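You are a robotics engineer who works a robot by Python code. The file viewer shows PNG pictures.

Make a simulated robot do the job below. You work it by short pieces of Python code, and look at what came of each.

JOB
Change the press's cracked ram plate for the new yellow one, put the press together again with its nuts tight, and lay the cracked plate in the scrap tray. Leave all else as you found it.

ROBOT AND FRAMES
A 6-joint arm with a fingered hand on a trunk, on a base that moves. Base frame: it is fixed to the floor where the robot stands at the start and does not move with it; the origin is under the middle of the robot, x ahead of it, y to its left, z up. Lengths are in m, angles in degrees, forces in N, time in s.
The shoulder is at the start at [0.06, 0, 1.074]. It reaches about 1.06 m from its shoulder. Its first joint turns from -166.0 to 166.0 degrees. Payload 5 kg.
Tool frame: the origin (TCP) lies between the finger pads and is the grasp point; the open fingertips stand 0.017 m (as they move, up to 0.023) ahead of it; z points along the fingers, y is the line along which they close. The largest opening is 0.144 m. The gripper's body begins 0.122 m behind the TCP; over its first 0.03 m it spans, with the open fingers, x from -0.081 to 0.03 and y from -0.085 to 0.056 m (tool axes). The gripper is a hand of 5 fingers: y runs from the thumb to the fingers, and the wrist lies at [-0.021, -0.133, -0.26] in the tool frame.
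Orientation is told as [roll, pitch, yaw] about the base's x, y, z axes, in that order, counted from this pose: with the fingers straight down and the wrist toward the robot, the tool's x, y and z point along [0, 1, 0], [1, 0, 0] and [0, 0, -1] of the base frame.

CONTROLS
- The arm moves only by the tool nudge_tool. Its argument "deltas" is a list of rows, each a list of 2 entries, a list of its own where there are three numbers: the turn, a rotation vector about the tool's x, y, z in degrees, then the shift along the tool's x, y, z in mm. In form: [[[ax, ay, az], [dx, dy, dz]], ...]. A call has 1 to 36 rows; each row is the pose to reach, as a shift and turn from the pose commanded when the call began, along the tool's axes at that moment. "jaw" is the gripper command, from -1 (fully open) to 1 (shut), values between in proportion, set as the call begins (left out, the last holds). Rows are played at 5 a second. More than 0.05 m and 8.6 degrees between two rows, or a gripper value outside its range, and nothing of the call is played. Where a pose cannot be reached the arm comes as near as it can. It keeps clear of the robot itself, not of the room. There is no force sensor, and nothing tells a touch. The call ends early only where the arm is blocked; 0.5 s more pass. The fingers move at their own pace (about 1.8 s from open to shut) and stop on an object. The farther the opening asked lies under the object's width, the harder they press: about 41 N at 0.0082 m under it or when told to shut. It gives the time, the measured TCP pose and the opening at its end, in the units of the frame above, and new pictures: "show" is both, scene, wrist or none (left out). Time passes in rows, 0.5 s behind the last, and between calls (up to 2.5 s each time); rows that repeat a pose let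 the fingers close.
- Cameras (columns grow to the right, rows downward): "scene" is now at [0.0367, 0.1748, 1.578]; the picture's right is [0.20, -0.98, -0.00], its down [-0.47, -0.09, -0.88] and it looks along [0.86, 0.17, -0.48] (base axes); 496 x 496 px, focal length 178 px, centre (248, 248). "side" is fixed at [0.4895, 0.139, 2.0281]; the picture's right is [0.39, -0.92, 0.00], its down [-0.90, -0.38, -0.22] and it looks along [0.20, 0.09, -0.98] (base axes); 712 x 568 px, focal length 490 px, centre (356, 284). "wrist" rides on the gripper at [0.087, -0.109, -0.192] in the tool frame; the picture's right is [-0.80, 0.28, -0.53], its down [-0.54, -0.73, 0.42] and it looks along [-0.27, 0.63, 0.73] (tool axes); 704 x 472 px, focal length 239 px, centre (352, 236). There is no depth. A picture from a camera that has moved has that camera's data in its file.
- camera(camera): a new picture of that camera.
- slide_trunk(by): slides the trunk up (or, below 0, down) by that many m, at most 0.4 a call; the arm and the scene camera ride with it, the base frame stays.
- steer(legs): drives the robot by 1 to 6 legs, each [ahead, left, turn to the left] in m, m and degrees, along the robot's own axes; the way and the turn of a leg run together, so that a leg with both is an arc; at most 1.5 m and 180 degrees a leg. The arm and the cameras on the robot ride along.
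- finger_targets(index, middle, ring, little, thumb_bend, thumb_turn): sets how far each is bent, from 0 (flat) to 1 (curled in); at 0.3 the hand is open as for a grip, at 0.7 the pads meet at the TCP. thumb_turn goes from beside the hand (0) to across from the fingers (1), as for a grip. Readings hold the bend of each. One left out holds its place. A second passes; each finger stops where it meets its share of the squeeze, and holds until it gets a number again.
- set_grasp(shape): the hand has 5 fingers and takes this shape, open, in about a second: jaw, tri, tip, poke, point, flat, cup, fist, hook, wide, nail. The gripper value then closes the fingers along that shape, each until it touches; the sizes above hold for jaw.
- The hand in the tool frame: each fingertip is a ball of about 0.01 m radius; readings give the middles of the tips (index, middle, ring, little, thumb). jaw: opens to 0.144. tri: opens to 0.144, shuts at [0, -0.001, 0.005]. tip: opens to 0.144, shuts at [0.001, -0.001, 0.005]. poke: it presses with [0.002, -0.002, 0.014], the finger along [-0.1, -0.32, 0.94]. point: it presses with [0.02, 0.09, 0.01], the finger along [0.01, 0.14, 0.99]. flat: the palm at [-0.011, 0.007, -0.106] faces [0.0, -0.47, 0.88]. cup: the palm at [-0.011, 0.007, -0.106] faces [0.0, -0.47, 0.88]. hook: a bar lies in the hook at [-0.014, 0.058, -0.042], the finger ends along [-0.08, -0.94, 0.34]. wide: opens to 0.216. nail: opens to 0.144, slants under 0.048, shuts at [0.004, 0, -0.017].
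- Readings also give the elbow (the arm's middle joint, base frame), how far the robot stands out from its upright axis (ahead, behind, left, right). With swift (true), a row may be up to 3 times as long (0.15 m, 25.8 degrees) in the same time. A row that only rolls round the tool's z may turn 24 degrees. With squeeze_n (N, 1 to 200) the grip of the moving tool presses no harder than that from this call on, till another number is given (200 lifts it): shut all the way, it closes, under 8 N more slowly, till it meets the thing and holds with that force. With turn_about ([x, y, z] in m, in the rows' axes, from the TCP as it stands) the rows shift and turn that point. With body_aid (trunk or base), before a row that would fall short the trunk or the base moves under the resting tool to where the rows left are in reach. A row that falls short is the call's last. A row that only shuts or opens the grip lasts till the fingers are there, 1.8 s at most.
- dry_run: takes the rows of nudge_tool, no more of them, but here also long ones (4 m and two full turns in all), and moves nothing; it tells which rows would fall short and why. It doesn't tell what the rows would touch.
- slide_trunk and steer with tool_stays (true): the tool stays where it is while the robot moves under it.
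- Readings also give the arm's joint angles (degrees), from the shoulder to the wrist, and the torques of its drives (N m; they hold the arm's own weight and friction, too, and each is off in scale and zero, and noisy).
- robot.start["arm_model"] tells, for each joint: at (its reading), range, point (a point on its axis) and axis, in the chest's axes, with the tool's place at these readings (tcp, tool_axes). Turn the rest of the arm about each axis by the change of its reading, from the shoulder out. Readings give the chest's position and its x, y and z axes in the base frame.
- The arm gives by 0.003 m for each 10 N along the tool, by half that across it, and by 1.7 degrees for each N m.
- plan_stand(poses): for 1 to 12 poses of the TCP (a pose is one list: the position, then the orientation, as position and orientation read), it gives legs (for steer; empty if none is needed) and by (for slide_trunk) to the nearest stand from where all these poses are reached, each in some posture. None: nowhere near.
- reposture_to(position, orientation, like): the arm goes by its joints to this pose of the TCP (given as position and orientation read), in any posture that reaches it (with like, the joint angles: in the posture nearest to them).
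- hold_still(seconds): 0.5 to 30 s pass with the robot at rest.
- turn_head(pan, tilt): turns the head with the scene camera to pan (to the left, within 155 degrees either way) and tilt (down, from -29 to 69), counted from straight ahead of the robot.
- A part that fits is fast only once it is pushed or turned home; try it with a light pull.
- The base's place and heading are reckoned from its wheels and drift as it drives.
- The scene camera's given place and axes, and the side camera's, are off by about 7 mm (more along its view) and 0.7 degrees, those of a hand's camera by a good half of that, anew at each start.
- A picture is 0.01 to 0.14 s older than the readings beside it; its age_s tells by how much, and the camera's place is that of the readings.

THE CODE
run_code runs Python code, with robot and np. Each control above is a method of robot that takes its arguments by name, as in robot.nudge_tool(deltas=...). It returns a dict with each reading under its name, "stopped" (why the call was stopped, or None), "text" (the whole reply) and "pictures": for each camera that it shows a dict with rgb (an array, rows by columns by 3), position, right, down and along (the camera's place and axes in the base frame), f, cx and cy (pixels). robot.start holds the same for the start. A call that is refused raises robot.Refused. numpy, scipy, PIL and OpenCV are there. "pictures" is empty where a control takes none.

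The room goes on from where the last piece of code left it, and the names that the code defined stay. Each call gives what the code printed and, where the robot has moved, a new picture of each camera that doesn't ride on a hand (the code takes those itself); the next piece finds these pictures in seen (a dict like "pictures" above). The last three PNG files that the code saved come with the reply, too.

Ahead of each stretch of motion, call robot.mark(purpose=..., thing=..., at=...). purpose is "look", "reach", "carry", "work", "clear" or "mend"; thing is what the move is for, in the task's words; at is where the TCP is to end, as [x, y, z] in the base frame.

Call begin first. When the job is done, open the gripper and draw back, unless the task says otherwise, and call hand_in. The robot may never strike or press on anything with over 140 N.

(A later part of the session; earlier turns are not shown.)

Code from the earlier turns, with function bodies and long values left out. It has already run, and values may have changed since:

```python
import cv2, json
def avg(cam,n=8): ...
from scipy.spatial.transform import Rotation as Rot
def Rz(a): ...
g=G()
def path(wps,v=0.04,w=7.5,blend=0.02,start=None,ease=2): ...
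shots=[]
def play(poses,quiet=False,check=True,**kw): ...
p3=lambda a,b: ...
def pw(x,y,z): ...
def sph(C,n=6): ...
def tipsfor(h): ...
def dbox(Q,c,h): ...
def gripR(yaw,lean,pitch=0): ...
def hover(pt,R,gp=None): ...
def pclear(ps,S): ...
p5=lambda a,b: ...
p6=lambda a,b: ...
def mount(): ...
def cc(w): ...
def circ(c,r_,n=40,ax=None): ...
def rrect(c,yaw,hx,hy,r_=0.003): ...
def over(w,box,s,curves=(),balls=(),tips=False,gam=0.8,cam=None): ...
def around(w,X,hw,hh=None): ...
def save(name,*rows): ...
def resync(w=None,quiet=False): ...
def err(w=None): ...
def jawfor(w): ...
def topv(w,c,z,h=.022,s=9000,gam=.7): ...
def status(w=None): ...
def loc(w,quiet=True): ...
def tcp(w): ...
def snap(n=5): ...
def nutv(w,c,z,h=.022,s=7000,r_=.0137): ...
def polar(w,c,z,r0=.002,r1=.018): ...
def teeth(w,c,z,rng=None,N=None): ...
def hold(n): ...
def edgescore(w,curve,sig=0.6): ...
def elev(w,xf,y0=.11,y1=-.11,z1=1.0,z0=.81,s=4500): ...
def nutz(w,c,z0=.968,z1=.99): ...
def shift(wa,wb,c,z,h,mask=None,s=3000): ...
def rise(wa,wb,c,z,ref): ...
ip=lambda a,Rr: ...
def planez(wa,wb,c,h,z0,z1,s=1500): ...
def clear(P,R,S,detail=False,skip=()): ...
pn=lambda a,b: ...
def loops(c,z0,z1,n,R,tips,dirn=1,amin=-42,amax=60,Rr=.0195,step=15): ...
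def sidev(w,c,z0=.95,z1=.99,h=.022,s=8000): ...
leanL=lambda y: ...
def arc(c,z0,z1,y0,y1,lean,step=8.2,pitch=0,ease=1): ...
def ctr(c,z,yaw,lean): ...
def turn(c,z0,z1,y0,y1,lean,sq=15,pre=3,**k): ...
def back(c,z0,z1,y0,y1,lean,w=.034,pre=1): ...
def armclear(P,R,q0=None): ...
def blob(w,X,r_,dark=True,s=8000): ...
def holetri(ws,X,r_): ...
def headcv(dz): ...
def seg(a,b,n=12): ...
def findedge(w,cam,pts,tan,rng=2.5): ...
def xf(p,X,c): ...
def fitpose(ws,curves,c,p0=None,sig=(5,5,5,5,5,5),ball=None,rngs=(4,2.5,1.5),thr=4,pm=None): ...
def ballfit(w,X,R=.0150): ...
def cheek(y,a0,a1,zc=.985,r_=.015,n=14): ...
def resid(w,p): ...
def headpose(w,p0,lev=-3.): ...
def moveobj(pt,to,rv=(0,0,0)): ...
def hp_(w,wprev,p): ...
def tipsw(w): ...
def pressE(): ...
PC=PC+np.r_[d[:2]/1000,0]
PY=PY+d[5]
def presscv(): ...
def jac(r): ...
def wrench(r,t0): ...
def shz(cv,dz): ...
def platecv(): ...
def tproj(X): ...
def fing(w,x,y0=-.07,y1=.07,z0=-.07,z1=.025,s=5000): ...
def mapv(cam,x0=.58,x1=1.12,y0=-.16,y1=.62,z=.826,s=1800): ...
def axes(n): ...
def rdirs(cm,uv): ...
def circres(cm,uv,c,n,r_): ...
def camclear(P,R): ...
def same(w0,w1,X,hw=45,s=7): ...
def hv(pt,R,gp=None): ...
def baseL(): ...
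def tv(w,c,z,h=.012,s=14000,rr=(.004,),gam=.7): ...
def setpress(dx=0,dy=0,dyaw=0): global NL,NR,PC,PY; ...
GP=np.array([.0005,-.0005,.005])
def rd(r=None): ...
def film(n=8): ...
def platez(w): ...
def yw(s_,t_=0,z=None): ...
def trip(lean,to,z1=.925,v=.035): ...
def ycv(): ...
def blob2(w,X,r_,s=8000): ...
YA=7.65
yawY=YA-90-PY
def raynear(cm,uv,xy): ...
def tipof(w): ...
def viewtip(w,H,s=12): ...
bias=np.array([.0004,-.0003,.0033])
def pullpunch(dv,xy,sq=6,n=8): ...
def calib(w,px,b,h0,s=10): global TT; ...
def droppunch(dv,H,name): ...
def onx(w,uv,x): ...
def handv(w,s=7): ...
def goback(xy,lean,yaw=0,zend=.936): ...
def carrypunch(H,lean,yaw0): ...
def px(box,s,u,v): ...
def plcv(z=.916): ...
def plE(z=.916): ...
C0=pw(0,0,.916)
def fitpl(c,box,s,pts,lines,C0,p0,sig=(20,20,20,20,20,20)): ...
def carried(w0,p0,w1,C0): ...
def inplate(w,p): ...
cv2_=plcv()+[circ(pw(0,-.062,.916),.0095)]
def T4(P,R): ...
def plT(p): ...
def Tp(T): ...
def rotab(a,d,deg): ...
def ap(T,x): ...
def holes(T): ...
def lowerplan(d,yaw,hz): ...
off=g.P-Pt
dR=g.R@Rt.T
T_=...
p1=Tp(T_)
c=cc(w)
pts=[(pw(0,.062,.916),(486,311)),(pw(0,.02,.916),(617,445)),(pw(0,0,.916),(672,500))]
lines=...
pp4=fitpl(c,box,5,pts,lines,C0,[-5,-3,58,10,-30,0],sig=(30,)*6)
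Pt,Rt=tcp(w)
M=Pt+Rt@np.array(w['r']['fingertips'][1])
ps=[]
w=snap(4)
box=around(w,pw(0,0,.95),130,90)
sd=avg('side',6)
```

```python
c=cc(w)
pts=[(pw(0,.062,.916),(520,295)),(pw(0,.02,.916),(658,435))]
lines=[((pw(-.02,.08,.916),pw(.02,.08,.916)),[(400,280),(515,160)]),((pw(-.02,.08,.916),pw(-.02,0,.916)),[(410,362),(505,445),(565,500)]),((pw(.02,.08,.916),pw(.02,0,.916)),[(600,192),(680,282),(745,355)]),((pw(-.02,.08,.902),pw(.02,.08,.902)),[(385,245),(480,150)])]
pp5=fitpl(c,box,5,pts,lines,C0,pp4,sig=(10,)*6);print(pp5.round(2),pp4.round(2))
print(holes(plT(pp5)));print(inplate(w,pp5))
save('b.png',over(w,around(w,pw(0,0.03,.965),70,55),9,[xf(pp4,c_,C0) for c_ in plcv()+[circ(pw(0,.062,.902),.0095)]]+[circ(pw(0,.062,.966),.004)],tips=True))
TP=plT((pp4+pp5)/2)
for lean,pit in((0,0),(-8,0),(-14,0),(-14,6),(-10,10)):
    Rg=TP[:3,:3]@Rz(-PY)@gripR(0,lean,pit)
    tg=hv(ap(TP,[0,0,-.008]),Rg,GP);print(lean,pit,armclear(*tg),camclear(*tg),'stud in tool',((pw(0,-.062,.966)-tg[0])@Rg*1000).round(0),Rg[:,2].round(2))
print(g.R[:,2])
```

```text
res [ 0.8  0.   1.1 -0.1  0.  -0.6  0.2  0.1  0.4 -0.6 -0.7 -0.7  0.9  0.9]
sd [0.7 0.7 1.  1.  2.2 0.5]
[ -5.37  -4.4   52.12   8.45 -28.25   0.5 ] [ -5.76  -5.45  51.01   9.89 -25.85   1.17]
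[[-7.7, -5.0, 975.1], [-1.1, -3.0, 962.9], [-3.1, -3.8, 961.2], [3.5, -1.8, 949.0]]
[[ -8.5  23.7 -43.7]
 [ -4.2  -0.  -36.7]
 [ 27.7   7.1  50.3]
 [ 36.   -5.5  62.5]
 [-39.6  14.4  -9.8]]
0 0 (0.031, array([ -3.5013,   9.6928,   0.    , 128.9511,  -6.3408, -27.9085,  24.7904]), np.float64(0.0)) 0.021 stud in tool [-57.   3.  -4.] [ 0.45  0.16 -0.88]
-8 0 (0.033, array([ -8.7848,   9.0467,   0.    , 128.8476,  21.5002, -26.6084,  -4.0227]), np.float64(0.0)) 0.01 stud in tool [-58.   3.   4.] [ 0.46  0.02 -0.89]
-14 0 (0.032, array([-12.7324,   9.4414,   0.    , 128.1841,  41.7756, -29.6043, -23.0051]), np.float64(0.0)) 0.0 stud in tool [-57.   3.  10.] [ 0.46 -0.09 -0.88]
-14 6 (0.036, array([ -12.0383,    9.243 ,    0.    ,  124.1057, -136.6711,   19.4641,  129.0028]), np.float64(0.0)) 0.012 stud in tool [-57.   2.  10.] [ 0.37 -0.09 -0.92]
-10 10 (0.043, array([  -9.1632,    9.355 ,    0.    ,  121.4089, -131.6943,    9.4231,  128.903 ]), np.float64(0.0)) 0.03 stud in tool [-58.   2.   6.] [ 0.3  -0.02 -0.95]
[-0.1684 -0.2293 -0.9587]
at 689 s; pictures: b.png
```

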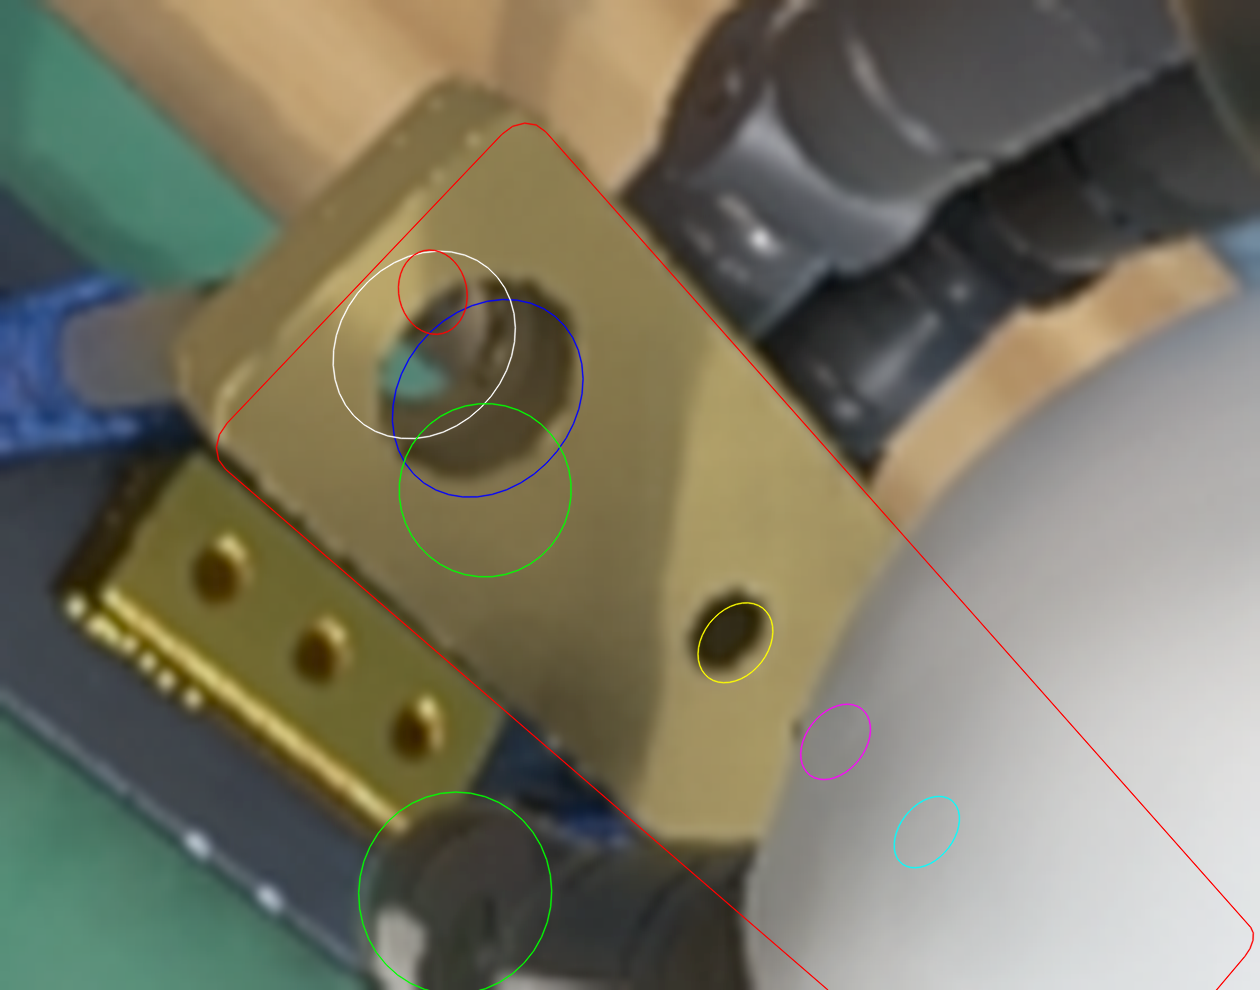

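```python
print([j['range'] for j in robot.start['arm_model']['joints']] if isinstance(robot.start['arm_model'],dict) and 'joints' in robot.start['arm_model'] else robot.start['arm_model'])
print(g.r['joint angles'])
Cm=ap(TP,[0,0,-.007]);print(Cm-PC)
def Rw(lean,pit): return gripR(.5,lean,pit)
print(np.degrees(Rot.from_matrix(gripR(0,0,0).T@g.R).as_euler('XYZ')).round(1))
for lean,pit in((-13,10),(-5,5),(5,3),(13,-3),(18,-10),(20,-17),(17,-17),(20,-21),(24,-21)):
    Rg=Rw(lean,pit);tg=hv(Cm,Rg,GP);T=np.array([[.012,.029,.0055],[-.012,.029,.0055],[0,-.029,.004]])
    print(lean,pit,armclear(*tg),camclear(*tg),(((tg[0]-bias+T@Rg.T-Cm)@TP[:3,:3])*1000).round(1).tolist())
```

```text
{'at': [48.46, -8.98, 0.0, 120.66, 22.15, 56.33, -83.78], 'range': [[-164.0, 164.0], [-84.0, 118.0], [0.0, 0.0], [2.0, 147.0], [-164.0, 164.0], [-164.0, 164.0], [-172.0, 172.0]], 'point': [[0.0597, 0.0002, -0.1714], [0.0597, 0.0002, 0.0003], [0.0487, 0.0126, 0.1051], [0.0486, 0.0127, 0.3558], [0.1391, -0.0895, 0.3437], [0.311, -0.2835, 0.2407], [0.3532, -0.2835, 0.1848]], 'axis': [[0.0003, -0.0002, -1.0], [0.7485, 0.6632, 0.0001], [0.0, 0.0, 0.0], [0.7485, 0.6632, 0.0001], [0.6164, -0.6956, -0.369], [0.9885, 0.0938, 0.1189], [0.602, -0.0001, -0.7985]], 'slides': [False, False, False, False, False, False, False], 'tcp': [0.4445, -0.2623, -0.0194], 'tool_axes': [[0.0, 1.0, -0.0001], [1.0, 0.0, 0.0003], [0.0003, -0.0001, -1.0]]}
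[-14.2, 23.1, 0.0, 95.3, -33.4, 45.3, 5.5]
[-0.0024 -0.0038  0.9614]
[ 10.7 -12.7  -2.1]
-13 10 (0.126, array([-12.933 ,  22.2978,   0.    ,  92.6916, -34.6465,  47.8841,   4.7774]), np.float64(0.0)) 0.119 [[21.2, 8.9, -21.7], [25.1, -13.6, -14.5], [-21.9, 1.5, 18.2]]
-5 5 (0.11, array([ -9.3836,  18.3216,   0.    ,  99.1706, -22.4666,  36.476 ,   3.4863]), np.float64(0.0)) 0.111 [[23.8, 9.7, -18.5], [25.5, -13.7, -13.7], [-23.5, 1.1, 16.2]]
5 3 (0.099, array([ -4.3893,  17.015 ,   0.    , 102.1535,   0.5213,  31.1582, -12.1202]), np.float64(0.0)) 0.114 [[25.4, 10.2, -16.0], [24.9, -13.8, -14.7], [-24.1, 0.8, 15.3]]
13 -3 (0.074, array([ -0.2087,  14.855 ,   0.    , 108.6143,  32.9816,  23.9212, -38.2155]), np.float64(0.0)) 0.098 [[27.4, 10.6, -11.8], [25.8, -13.3, -13.7], [-25.6, 0.3, 12.7]]
18 -10 (0.055, array([  2.6824,  13.5599,   0.    , 114.8163,  71.5167,  22.8662, -75.8768]), np.float64(0.0)) 0.074 [[28.8, 11.0, -7.4], [27.1, -12.6, -11.5], [-26.9, -0.3, 9.4]]
20 -17 (0.044, array([   4.1329,   12.9736,    0.    ,  120.1072,   99.9786,   27.3326, -107.8246]), np.float64(0.0)) 0.051 [[29.4, 11.4, -3.4], [28.4, -12.1, -8.6], [-27.9, -0.7, 6.1]]
17 -17 (0.041, array([   2.5152,   11.9972,    0.    ,  120.5072,  103.0805,   23.0922, -109.301 ]), np.float64(0.0)) 0.05 [[29.2, 11.5, -4.0], [28.5, -12.2, -7.9], [-27.8, -0.7, 6.1]]
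20 -21 (0.04, array([   4.3731,   12.8064,    0.    ,  122.8888,  111.6674,   30.9858, -122.4731]), np.float64(0.0)) 0.04 [[29.4, 11.6, -1.4], [29.1, -11.8, -6.6], [-28.2, -1.0, 4.2]]
24 -21 (0.046, array([   6.4685,   14.4208,    0.    ,  122.076 ,  106.2879,   36.3766, -119.397 ]), np.float64(0.0)) 0.041 [[29.5, 11.5, -0.6], [29.0, -11.5, -7.4], [-28.2, -1.1, 4.1]]
at 689 s; pictures: none, as the robot has not moved
```

```python
robot.mark(purpose='mend',thing='cracked ram plate',at=[.884,.394,.966])
wps=[hv(pw(-.004,.006,.941),Rw(-10,8),GP),hv(pw(-.003,0,.955),Rw(-1,3),GP),hv(Cm,Rw(10,-4),GP),hv(Cm,Rw(14.5,-12),GP),hv(Cm,Rw(14,-20),GP)]
ps=[(g.P+[.002,0,0],g.R)]+path(wps,v=.007,w=3.6,blend=.004,ease=1,start=(g.P+[.002,0,0],g.R))
q=None
for p in ps:
    a_,q,e_=armclear(*p,q)
    T=np.array([[.012,.038,.0055],[-.012,.038,.0055],[0,-.038,.004]])
    print(a_,camclear(*p),q[4:6].round(0),(((p[0]-bias+T@p[1].T-Cm)@TP[:3,:3])*1000).round(0).tolist())
play(ps,jaw=jawfor(.056),quiet=True);rd()
w=snap(4);status()
box=around(w,Cm,130,90)
save('a.png',over(w,box,5,[xf(Tp(TP),c_,C0) for c_ in plcv()]+[circ(pw(0,.062,.966),.004)],tips=True))
```

```text
0.104 0.1 [-34.  45.] [[7.0, 23.0, -48.0], [11.0, 1.0, -41.0], [-49.0, 15.0, 4.0]]
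0.103 0.101 [-33.  44.] [[10.0, 21.0, -47.0], [14.0, -2.0, -40.0], [-47.0, 13.0, 4.0]]
0.102 0.103 [-32.  41.] [[17.0, 17.0, -45.0], [20.0, -6.0, -38.0], [-42.0, 10.0, 4.0]]
0.101 0.104 [-28.  38.] [[22.0, 15.0, -40.0], [24.0, -8.0, -34.0], [-39.0, 8.0, 7.0]]
0.099 0.104 [-22.  34.] [[25.0, 14.0, -34.0], [27.0, -10.0, -29.0], [-37.0, 6.0, 10.0]]
0.096 0.104 [-15.  31.] [[29.0, 13.0, -28.0], [30.0, -11.0, -25.0], [-35.0, 4.0, 13.0]]
0.09 0.101 [-7. 27.] [[31.0, 12.0, -25.0], [31.0, -12.0, -22.0], [-35.0, 3.0, 14.0]]
0.084 0.098 [ 4. 24.] [[33.0, 12.0, -21.0], [32.0, -12.0, -20.0], [-35.0, 2.0, 15.0]]
0.077 0.095 [17. 22.] [[34.0, 11.0, -18.0], [34.0, -13.0, -18.0], [-34.0, 1.0, 15.0]]
0.069 0.089 [32. 20.] [[36.0, 11.0, -15.0], [35.0, -13.0, -16.0], [-34.0, 0.0, 15.0]]
0.06 0.079 [52. 17.] [[37.0, 11.0, -12.0], [36.0, -13.0, -14.0], [-35.0, 0.0, 13.0]]
0.051 0.068 [73. 17.] [[37.0, 11.0, -10.0], [36.0, -13.0, -13.0], [-36.0, -0.0, 11.0]]
0.044 0.057 [94. 18.] [[38.0, 11.0, -8.0], [37.0, -13.0, -11.0], [-36.0, -0.0, 9.0]]
0.037 0.045 [113.  20.] [[38.0, 12.0, -5.0], [38.0, -12.0, -8.0], [-37.0, -1.0, 7.0]]
0.035 0.04 [120.  22.] [[38.0, 12.0, -4.0], [38.0, -12.0, -7.0], [-37.0, -1.0, 6.0]]
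692.1 err [-1.9 -1.  -2.6] w 0.053 gap 78.1 tipz [6.4 5.6 5.2] ring -0.0784 tq [0.21, -28.23, 0.06, -22.97, 0.8, 1.95, -0.01]
err [-0.99 -0.85 -2.57] [-0.12  0.1  -0.19] tips [0.0119, 0.0375, 0.0064] [-0.0001, -0.0404, 0.0052] mid [0.8829 0.3916 0.9611] dz 25.8 gap 78.2 ang 0.3 tq [0.21, -28.23, 0.06, -22.97, 0.8, 1.95, -0.01]
at 692 s; pictures: scene, side, a.png
```

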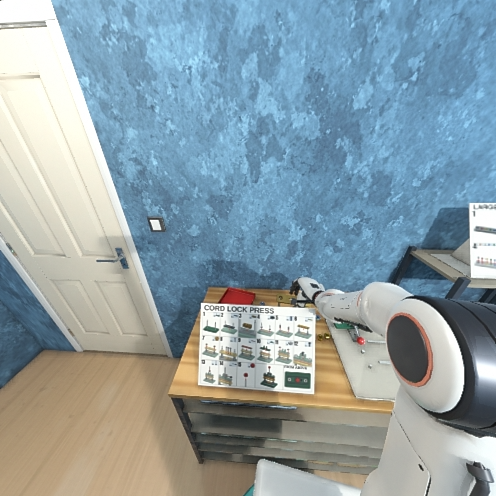

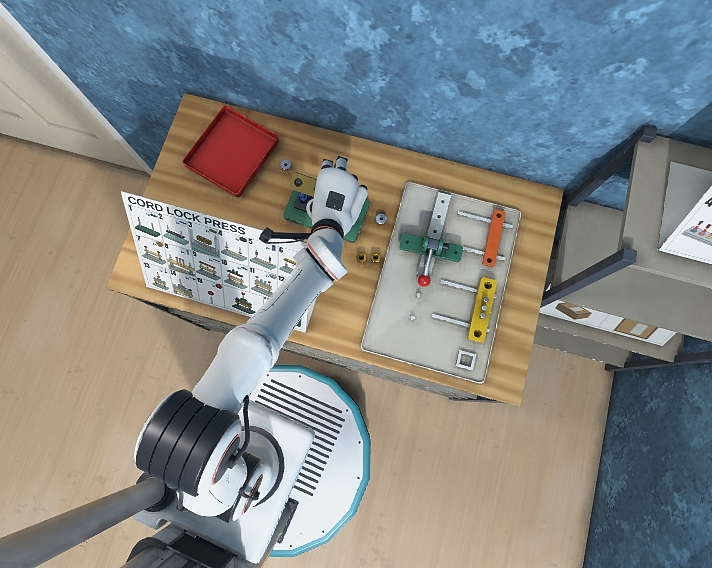

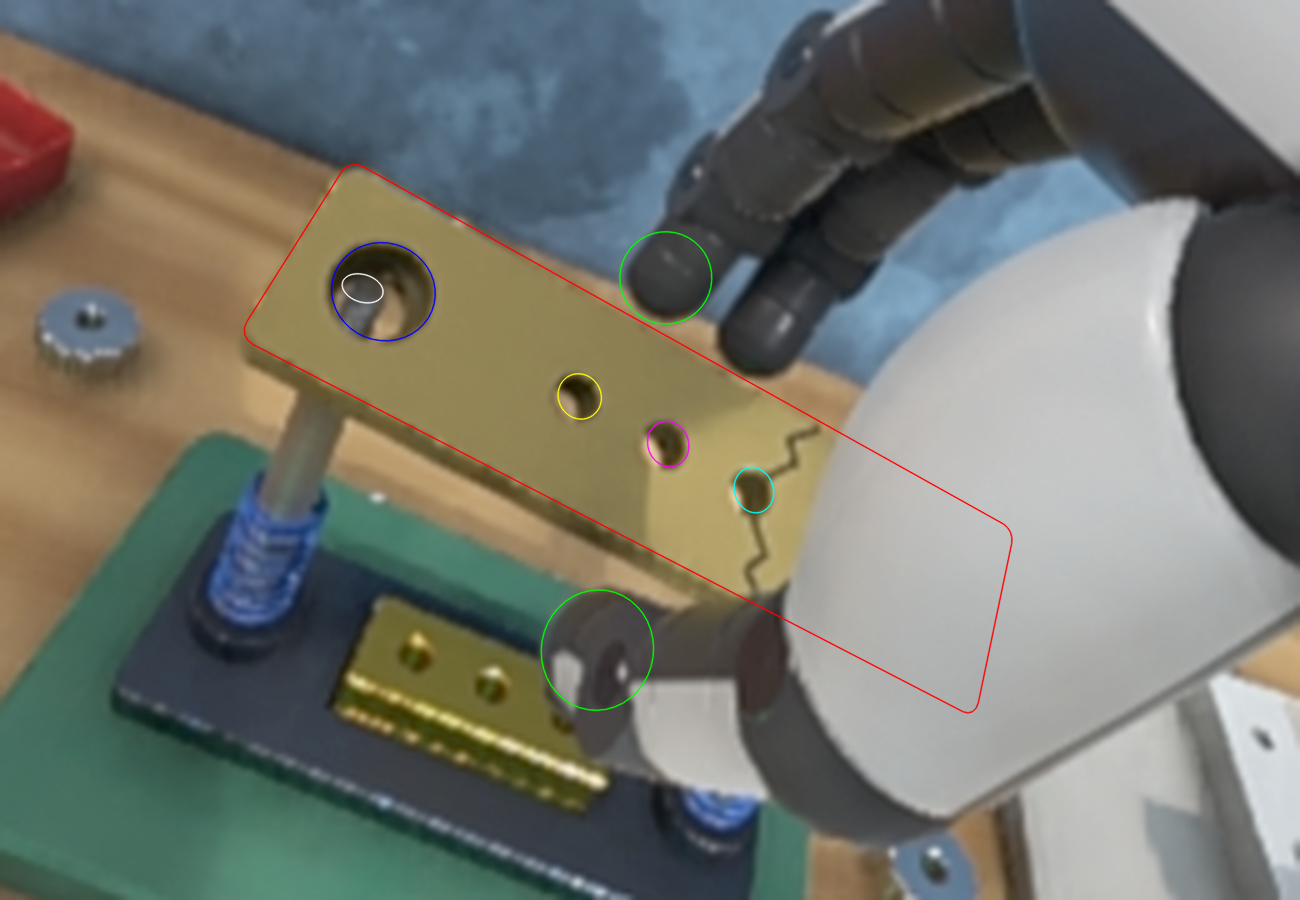

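```python
pp6=fitpose([w],plE()[:3]+[circ(pw(0,s_,.916),.0043,16) for s_ in(-.02,0,.02)]+[circ(pw(0,.062,.916),.0093,24)],C0,p0=Tp(TP),sig=(1,1,1,1,1.5,.5),rngs=(1.5,1.))[0];print(pp6.round(2),Tp(TP).round(2))
print(inplate(w,pp6))
TP=plT(pp6);Cm=ap(TP,[0,0,-.007]);t=tipsw(w).mean(0);print('need',((Cm-t)*1000).round(1))
Wperch=w
```

```text
[ -6.13  -4.58  51.31   9.46 -27.23   0.68] [ -5.56  -4.92  51.57   9.17 -27.05   0.84]
[[ 37.9  10.4 -11.3]
 [ 38.3 -14.1 -13.2]
 [  1.9 -45.4  73.8]
 [  1.9 -62.9  82. ]
 [-39.2  -2.3  -0.6]]
need [0.5 2.2 0. ]
at 692 s; pictures: none, as the robot has not moved
```

```python
R2=Rw(13.3,-21.3);P2=g.P+g.R@GP-R2@GP+[.0003,.002,-.0008]
print(camclear(P2,R2))
play([((g.P+P2)/2,Rw(13.6,-20.7))]+[(P2,R2)]*7,jaw=jawfor(.026),squeeze_n=25,quiet=True);rd()
w=snap(3);status()
pp7=fitpose([w],plE()[:3]+[circ(pw(0,s_,.916),.0043,16) for s_ in(-.02,0,.02)]+[circ(pw(0,.062,.916),.0093,24)],C0,p0=pp6,sig=(3,3,3,3,5,2),rngs=(3,1.5,1.))[0];print(pp7.round(2));print(inplate(w,pp7));print(holes(plT(pp7)))
save('a.png',over(w,around(w,Cm,130,90),5,[xf(pp7,c_,C0) for c_ in plcv()]+[circ(pw(0,.062,.966),.004)],tips=True))
```

```text
0.035
693.8 err [ 0.2 -1.6 -2.8] w 0.0362 gap 55.6 tipz [6.6 4.9 3.8] ring -0.0924 tq [1.17, -28.62, -1.08, -22.81, 0.75, 2.32, -0.07]
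err [-0.64 -0.24 -2.33] [ 0.21  0.03 -0.03] tips [0.013, 0.028, 0.0066] [-0.0005, -0.028, 0.0038] mid [0.8843 0.3941 0.9617] dz 18.5 gap 55.6 ang 1.3 tq [1.17, -28.62, -1.08, -22.81, 0.75, 2.32, -0.07]
[ -5.25  -3.2   50.43   8.61 -22.73   0.41]
[[ 29.   13.2  -6.8]
 [ 28.7 -13.1  -8.1]
 [ -2.1 -47.5  87.2]
 [ -2.2 -64.   92.5]
 [-26.6  -1.7  -3.6]]
[[-7.2, -3.8, 974.0], [-1.8, -1.8, 961.3], [-3.3, -2.6, 958.8], [2.1, -0.5, 946.1]]
at 694 s; pictures: scene, side, a.png
```

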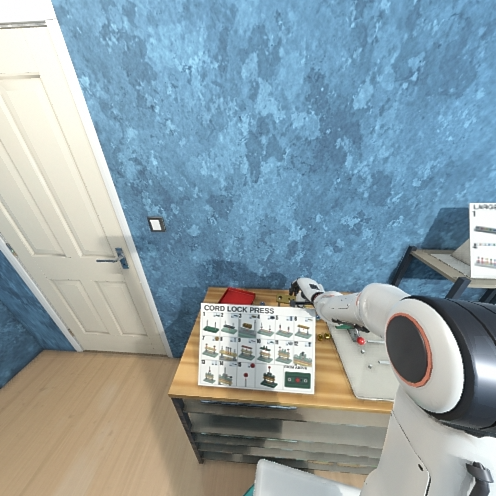

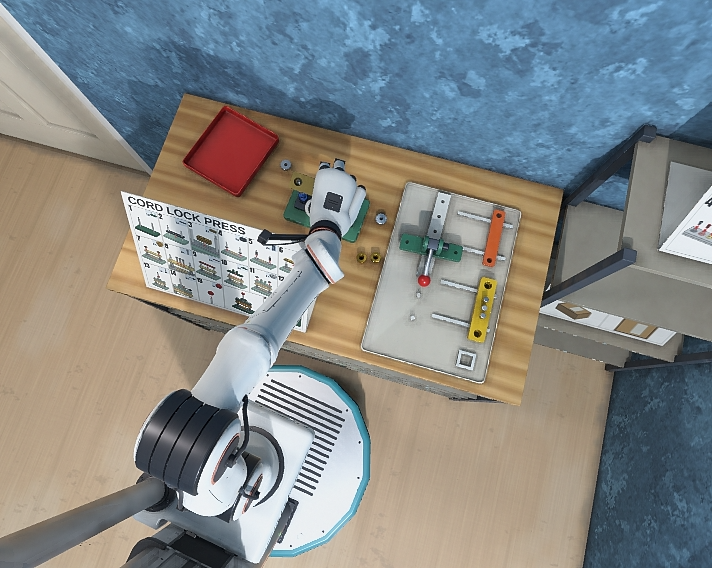

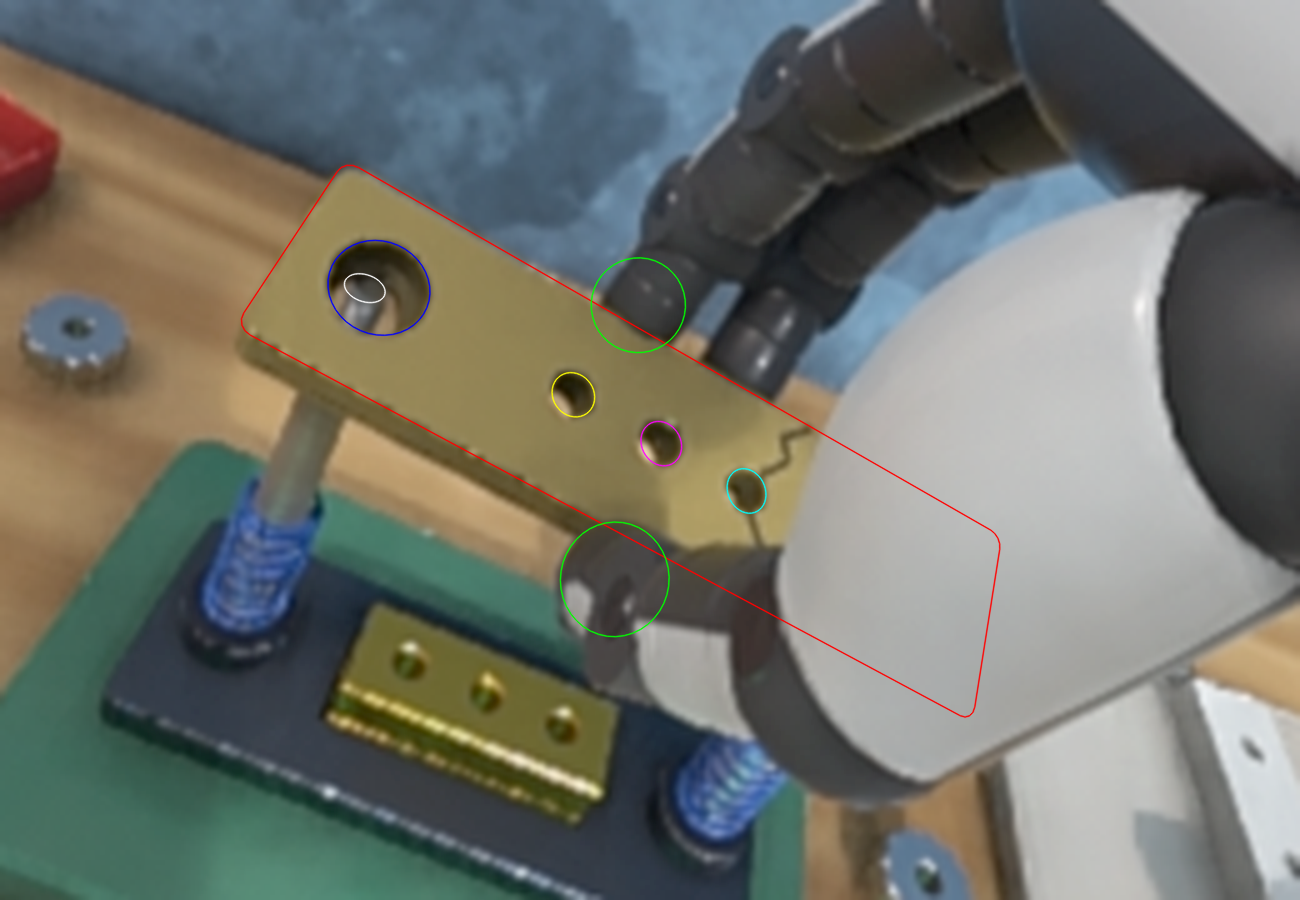

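```python
robot.mark(purpose='carry',thing='cracked ram plate',at=[.787,.018,.846])
Pt,Rt=tcp(w);REL=np.linalg.inv(T4(Pt,Rt))@plT(pp7);off=g.P-Pt
def handfor(T,o=None):
    H_=T@np.linalg.inv(REL);return (H_[:3,3]+(off if o is None else o),H_[:3,:3])
pe=np.array([-.5,0,92,1,-6,0]);ps=[]
for f,h in((.08,.04),(.22,.11),(.4,.21),(.58,.33),(.74,.47),(.86,.62),(.95,.77),(1,.9),(1,1)):
    p_=pp7+(pe-pp7)*np.array([f,f,h,f,f,f]);ps.append(handfor(plT(p_)));print(holes(plT(p_))[2:],armclear(*ps[-1])[0])
play(ps,quiet=True);rd()
w=snap(3);status()
p1=Tp(T4(*tcp(w))@REL)
PLE=plE()[:3]+[circ(pw(0,s_,.916),.0043,16) for s_ in(-.02,0,.02)]+[circ(pw(0,.062,.916),.0093,24)]
pp8=fitpose([w],PLE,C0,p0=p1,sig=(2,2,2,3,4,2),rngs=(3,1.5,1.))[0];print(p1.round(1),pp8.round(1));print(inplate(w,pp8))
save('a.png',over(w,around(w,pw(0,0,1.0),130,90),5,[xf(pp8,c_,C0) for c_ in plcv()]+baseL(),tips=True))
```

```text
[[-3.1, -2.4, 961.0], [2.0, -0.5, 948.1]] 0.034
[[-2.8, -2.1, 964.9], [1.7, -0.4, 951.7]] 0.04
[[-2.4, -1.7, 970.2], [1.5, -0.3, 956.8]] 0.05
[[-1.9, -1.2, 976.5], [1.3, -0.2, 962.9]] 0.063
[[-1.4, -0.8, 983.4], [1.1, -0.0, 969.6]] 0.077
[[-1.0, -0.4, 990.5], [1.1, 0.1, 976.6]] 0.09
[[-0.7, -0.1, 997.4], [1.0, 0.2, 983.5]] 0.086
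[[-0.5, 0.0, 1003.1], [1.0, 0.3, 989.2]] 0.092
[[-0.5, 0.0, 1007.3], [1.0, 0.3, 993.4]] 0.114
696.3 err [-1.4  0.8 -1.8] w 0.0355 gap 55.5 tipz [5.8 4.9 4. ] ring -0.0929 tq [1.21, -31.7, -0.91, -26.07, 0.7, -2.31, -0.02]
err [-0.18  0.59 -2.16] [-0.08 -0.15 -0.01] tips [0.0127, 0.0274, 0.0058] [-0.0005, -0.0282, 0.004] mid [0.8878 0.3973 1.0028] dz 2.7 gap 55.5 ang 1.6 tq [1.21, -31.7, -0.91, -26.07, 0.7, -2.31, -0.02]
[-0.   0.8 92.2  0.9 -6.2 -0. ] [ 0.1  0.6 91.6  0.  -7.   1.3]
[[ 28.6  12.4  -5.7]
 [ 28.1 -13.4  -8.1]
 [ -0.9 -48.6  87.5]
 [ -1.5 -65.8  92.1]
 [-27.   -0.7  -2.9]]
at 696 s; pictures: scene, side, a.png
```

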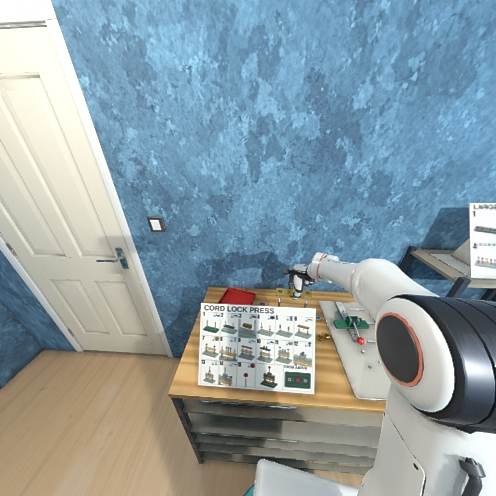

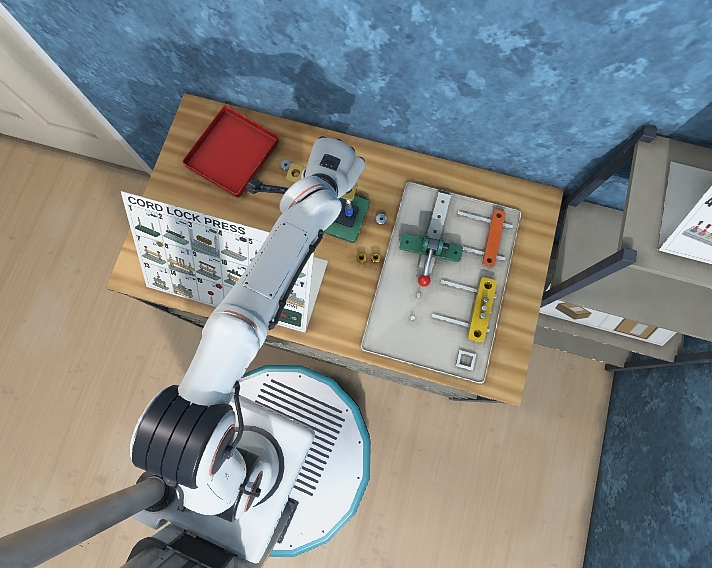

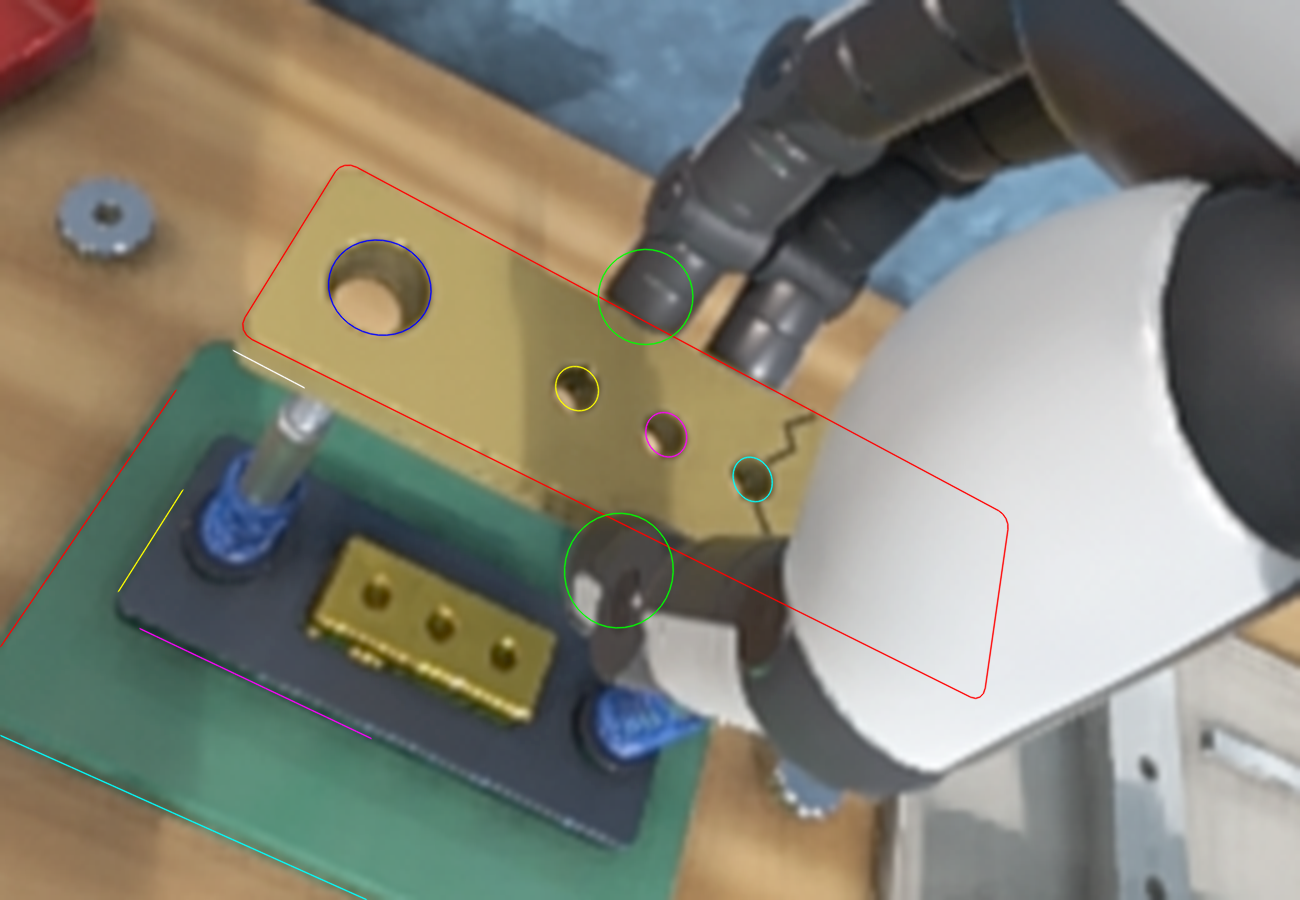

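```python
print(g.r['joint angles'])
REL=np.linalg.inv(T4(*tcp(w)))@plT(pp8)
sd=avg('side',6)
wy=[s_ for s_ in shots if abs(s_['r']['clock']-660.9)<.2][-1]
im=mapv(cc(wy),.68,1.05,-.13,.2,.8338,2600)
Tpark=T4([.7865,.012,.8478],Rz(YA-90))
def outline(T): return rrect([0,0,0],0,.02,.08)@T[:3,:3].T+T[:3,3]
o=outline(Tpark);cv2.polylines(im,[np.c_[(.2-o[:,1])*2600,(1.05-o[:,0])*2600].astype(np.int32)],True,(0,0,255),2)
im2=mapv(sd,.68,1.05,-.13,.2,.8338,2000)
save('a.png',[im,im2])
```

```text
[-3.7, 11.5, 0.0, 106.6, 10.9, 24.7, -18.8]
at 696 s; pictures: a.png
```

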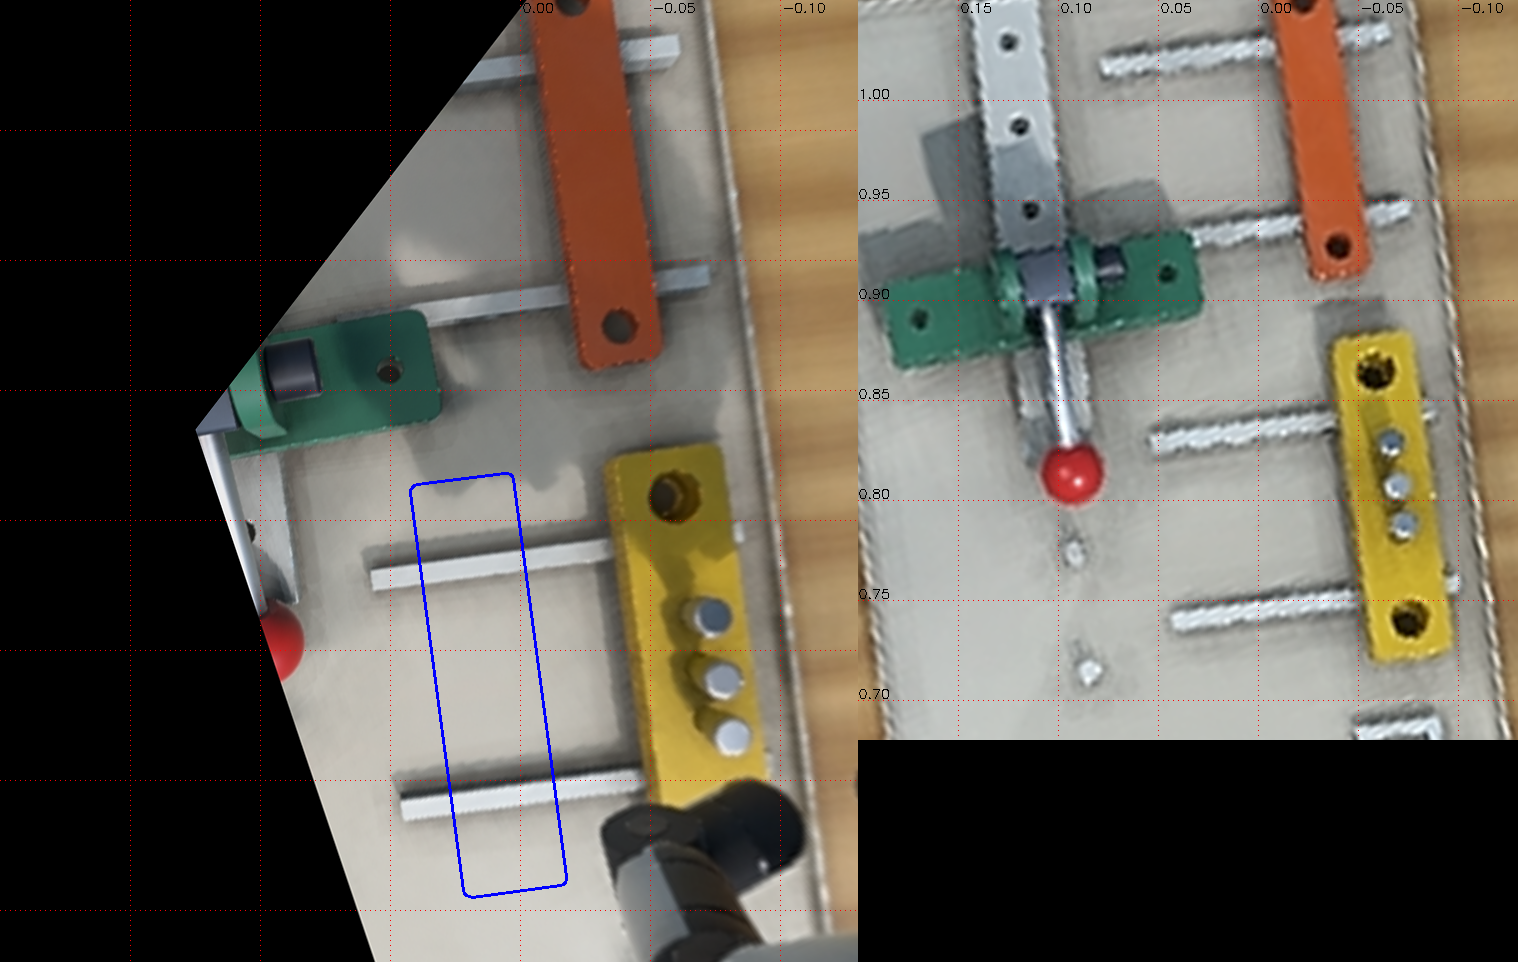

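```python
off=np.array([.0006,-.0002,.0024])
Tpark=T4([.7865,.015,.8478],Rz(YA-90))
def up(T,dz,dx=0,dy=0): return T4([dx,dy,dz],np.eye(3))@T
wps=[handfor(T4([.865,.22,1.008],Rz(-35))),handfor(T4([.80,.04,.955],Rz(YA-86))),handfor(up(Tpark,.045))]
ps=path(wps,v=.032,w=6.5,blend=.025,ease=3)[:-2];ps+=path([handfor(up(Tpark,.008))],v=.012,ease=1,start=ps[-1])
q=None
for p in ps:
    a_,q,e_=armclear(*p,q);print(a_,camclear(*p),q[4:].round(0),(T4(*p)@REL)[:3,3].round(3))
play(ps,quiet=True);rd()
w=snap(4);status()
p1=Tp(T4(*tcp(w))@REL)
pp9=fitpose([w],PLE,C0,p0=p1,sig=(2,2,2,3,4,2),rngs=(3,1.5,1.))[0];T9=plT(pp9);print(T9[:3,3]-Tpark[:3,3],np.degrees(Rot.from_matrix(T9[:3,:3]@Tpark[:3,:3].T).as_rotvec()).round(1));print(inplate(w,pp9))
save('a.png',over(w,around(w,Tpark[:3,3],130,90),5,[xf(pp9,c_,C0) for c_ in plcv()]+ycv(),tips=True))
```

```text
0.115 0.128 [  9.  25. -16.] [0.886 0.39  1.01 ]
0.116 0.13 [  5.  26. -10.] [0.884 0.376 1.01 ]
0.119 0.134 [-1. 26. -2.] [0.881 0.354 1.01 ]
0.123 0.139 [-9. 27.  8.] [0.878 0.326 1.01 ]
0.129 0.145 [-15.  30.  17.] [0.875 0.297 1.01 ]
0.136 0.151 [-21.  32.  24.] [0.871 0.268 1.01 ]
0.144 0.157 [-26.  35.  31.] [0.868 0.239 1.01 ]
0.149 0.161 [-31.  37.  37.] [0.862 0.211 1.007]
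0.149 0.161 [-35.  38.  45.] [0.853 0.184 1.   ]
0.15 0.165 [-40.  39.  53.] [0.843 0.157 0.992]
0.152 0.173 [-44.  41.  60.] [0.833 0.131 0.984]
0.156 0.186 [-48.  43.  66.] [0.824 0.104 0.976]
0.162 0.204 [-51.  45.  71.] [0.814 0.077 0.968]
0.169 0.223 [-53.  47.  76.] [0.804 0.051 0.959]
0.169 0.233 [-55.  46.  81.] [0.797 0.032 0.939]
0.165 0.237 [-57.  44.  85.] [0.792 0.024 0.917]
0.163 0.236 [-58.  44.  86.] [0.791 0.023 0.911]
0.16 0.237 [-59.  43.  89.] [0.79  0.021 0.899]
0.158 0.238 [-60.  42.  91.] [0.789 0.019 0.888]
0.156 0.239 [-61.  41.  93.] [0.789 0.017 0.876]
0.154 0.241 [-63.  40.  96.] [0.788 0.016 0.864]
0.153 0.242 [-63.  39.  97.] [0.787 0.015 0.858]
701.6 err [-1.  -0.4 -1.2] w 0.0353 gap 55.5 tipz [5.2 5.4 4. ] ring -0.0929 tq [0.24, -33.48, -1.05, -21.32, -1.19, -0.41, 0.07]
err [-1.25 -0.15 -1.72] [-0.16  0.01  0.06] tips [0.0123, 0.0271, 0.0052] [-0.0005, -0.0282, 0.004] mid [0.7851 0.0138 0.8516] dz -3.8 gap 55.5 ang -85.6 tq [0.24, -33.48, -1.05, -21.32, -1.19, -0.41, 0.07]
[-0.0006 -0.0001  0.0086] [-0.4 -0.2 -0.1]
[[ 28.5  11.9  -5.2]
 [ 28.7 -13.8  -8.6]
 [ -0.1 -48.4  87.8]
 [ -0.7 -65.6  92.4]
 [-26.7  -1.   -2.7]]
at 702 s; pictures: scene, side, a.png
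```

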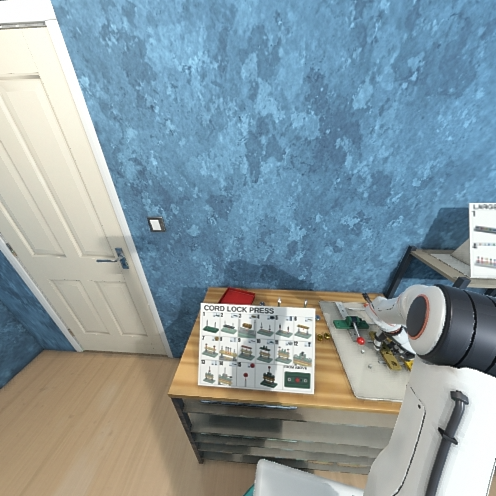

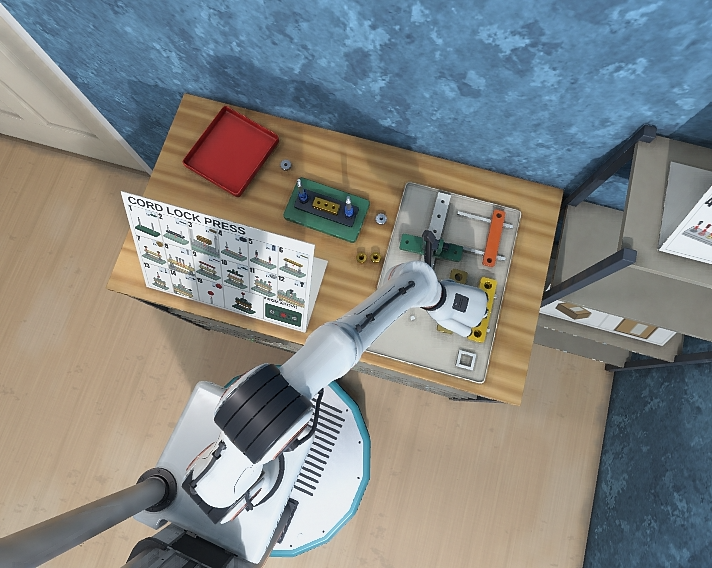

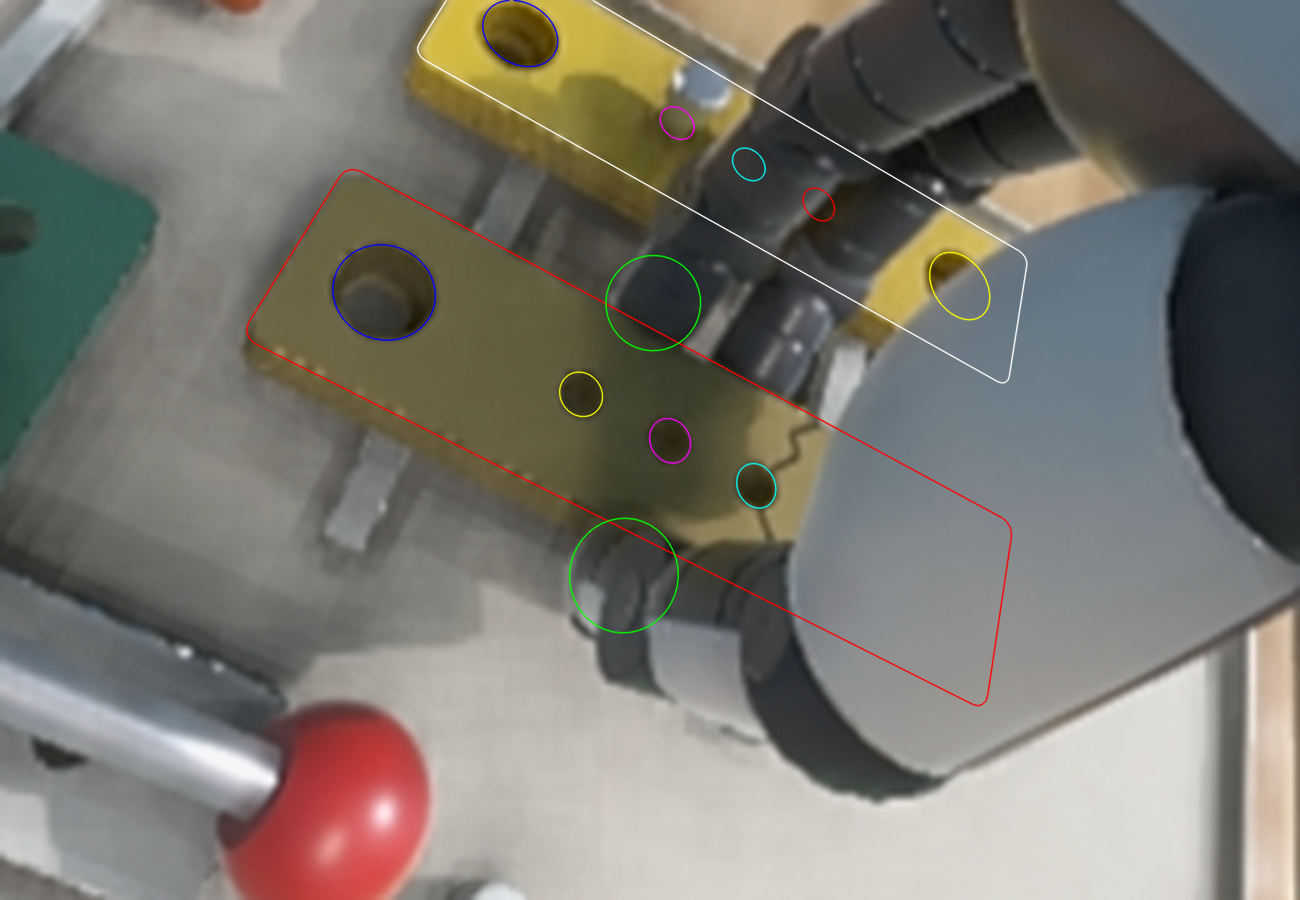

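```python
play(path([(g.P+[0,0,-.0092],g.R)],v=.004,ease=1),quiet=True);rd()
robot.mark(purpose='reach',thing='yellow ram plate',at=[*yw(.002)[:2],.846])
Ry=gripR(yawY,-8,0);P0=g.P.copy();R0=g.R.copy()
wps=[(P0+[0,0,.045],R0),hv(yw(.002,.02,.895),Ry,GP),hv(yw(.002,0,.888),Ry,GP),hv(yw(.002,0,.872),Ry,GP)]
ps=[(P0,R0)]*3+path(wps,v=.018,w=5,blend=.01,ease=1)
print(np.array([p[0]+p[1]@GP-bias for p in ps]).round(3).tolist())
play(ps,jaw=jawfor(.048),quiet=True);rd()
w=snap(4);status()
save('a.png',over(w,around(w,yw(0),130,90),5,ycv()+[outline(Tpark)],tips=True))
```

```text
702.8 err [-1.   0.9 -1.4] w 0.0353 gap 55.5 tipz [5.2 5.4 4. ] ring -0.0929 tq [-0.02, -32.64, -0.33, -19.64, -0.98, -0.34, -0.08]
[[0.787, 0.014, 0.841], [0.787, 0.014, 0.841], [0.787, 0.014, 0.841], [0.787, 0.014, 0.849], [0.787, 0.014, 0.867], [0.787, 0.013, 0.882], [0.79, -0.001, 0.888], [0.793, -0.018, 0.891], [0.796, -0.035, 0.894], [0.798, -0.051, 0.891], [0.799, -0.061, 0.881], [0.799, -0.061, 0.872]]
706.4 err [-0.  -0.6 -1.4] w 0.0488 gap 69.5 tipz [6.4 6.1 4.2] ring -0.0785 tq [0.27, -39.9, 0.0, -21.79, -1.6, -0.46, -0.03]
err [-1.89  0.06 -3.39] [ 0.12  0.18 -0.29] tips [0.0121, 0.0339, 0.0064] [-0.0002, -0.0358, 0.0042] mid [ 0.7972 -0.0608  0.8718] dz -2.2 gap 69.5 ang -85.8 tq [0.27, -39.9, 0.0, -21.79, -1.6, -0.46, -0.03]
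at 706 s; pictures: scene, side, a.png
```

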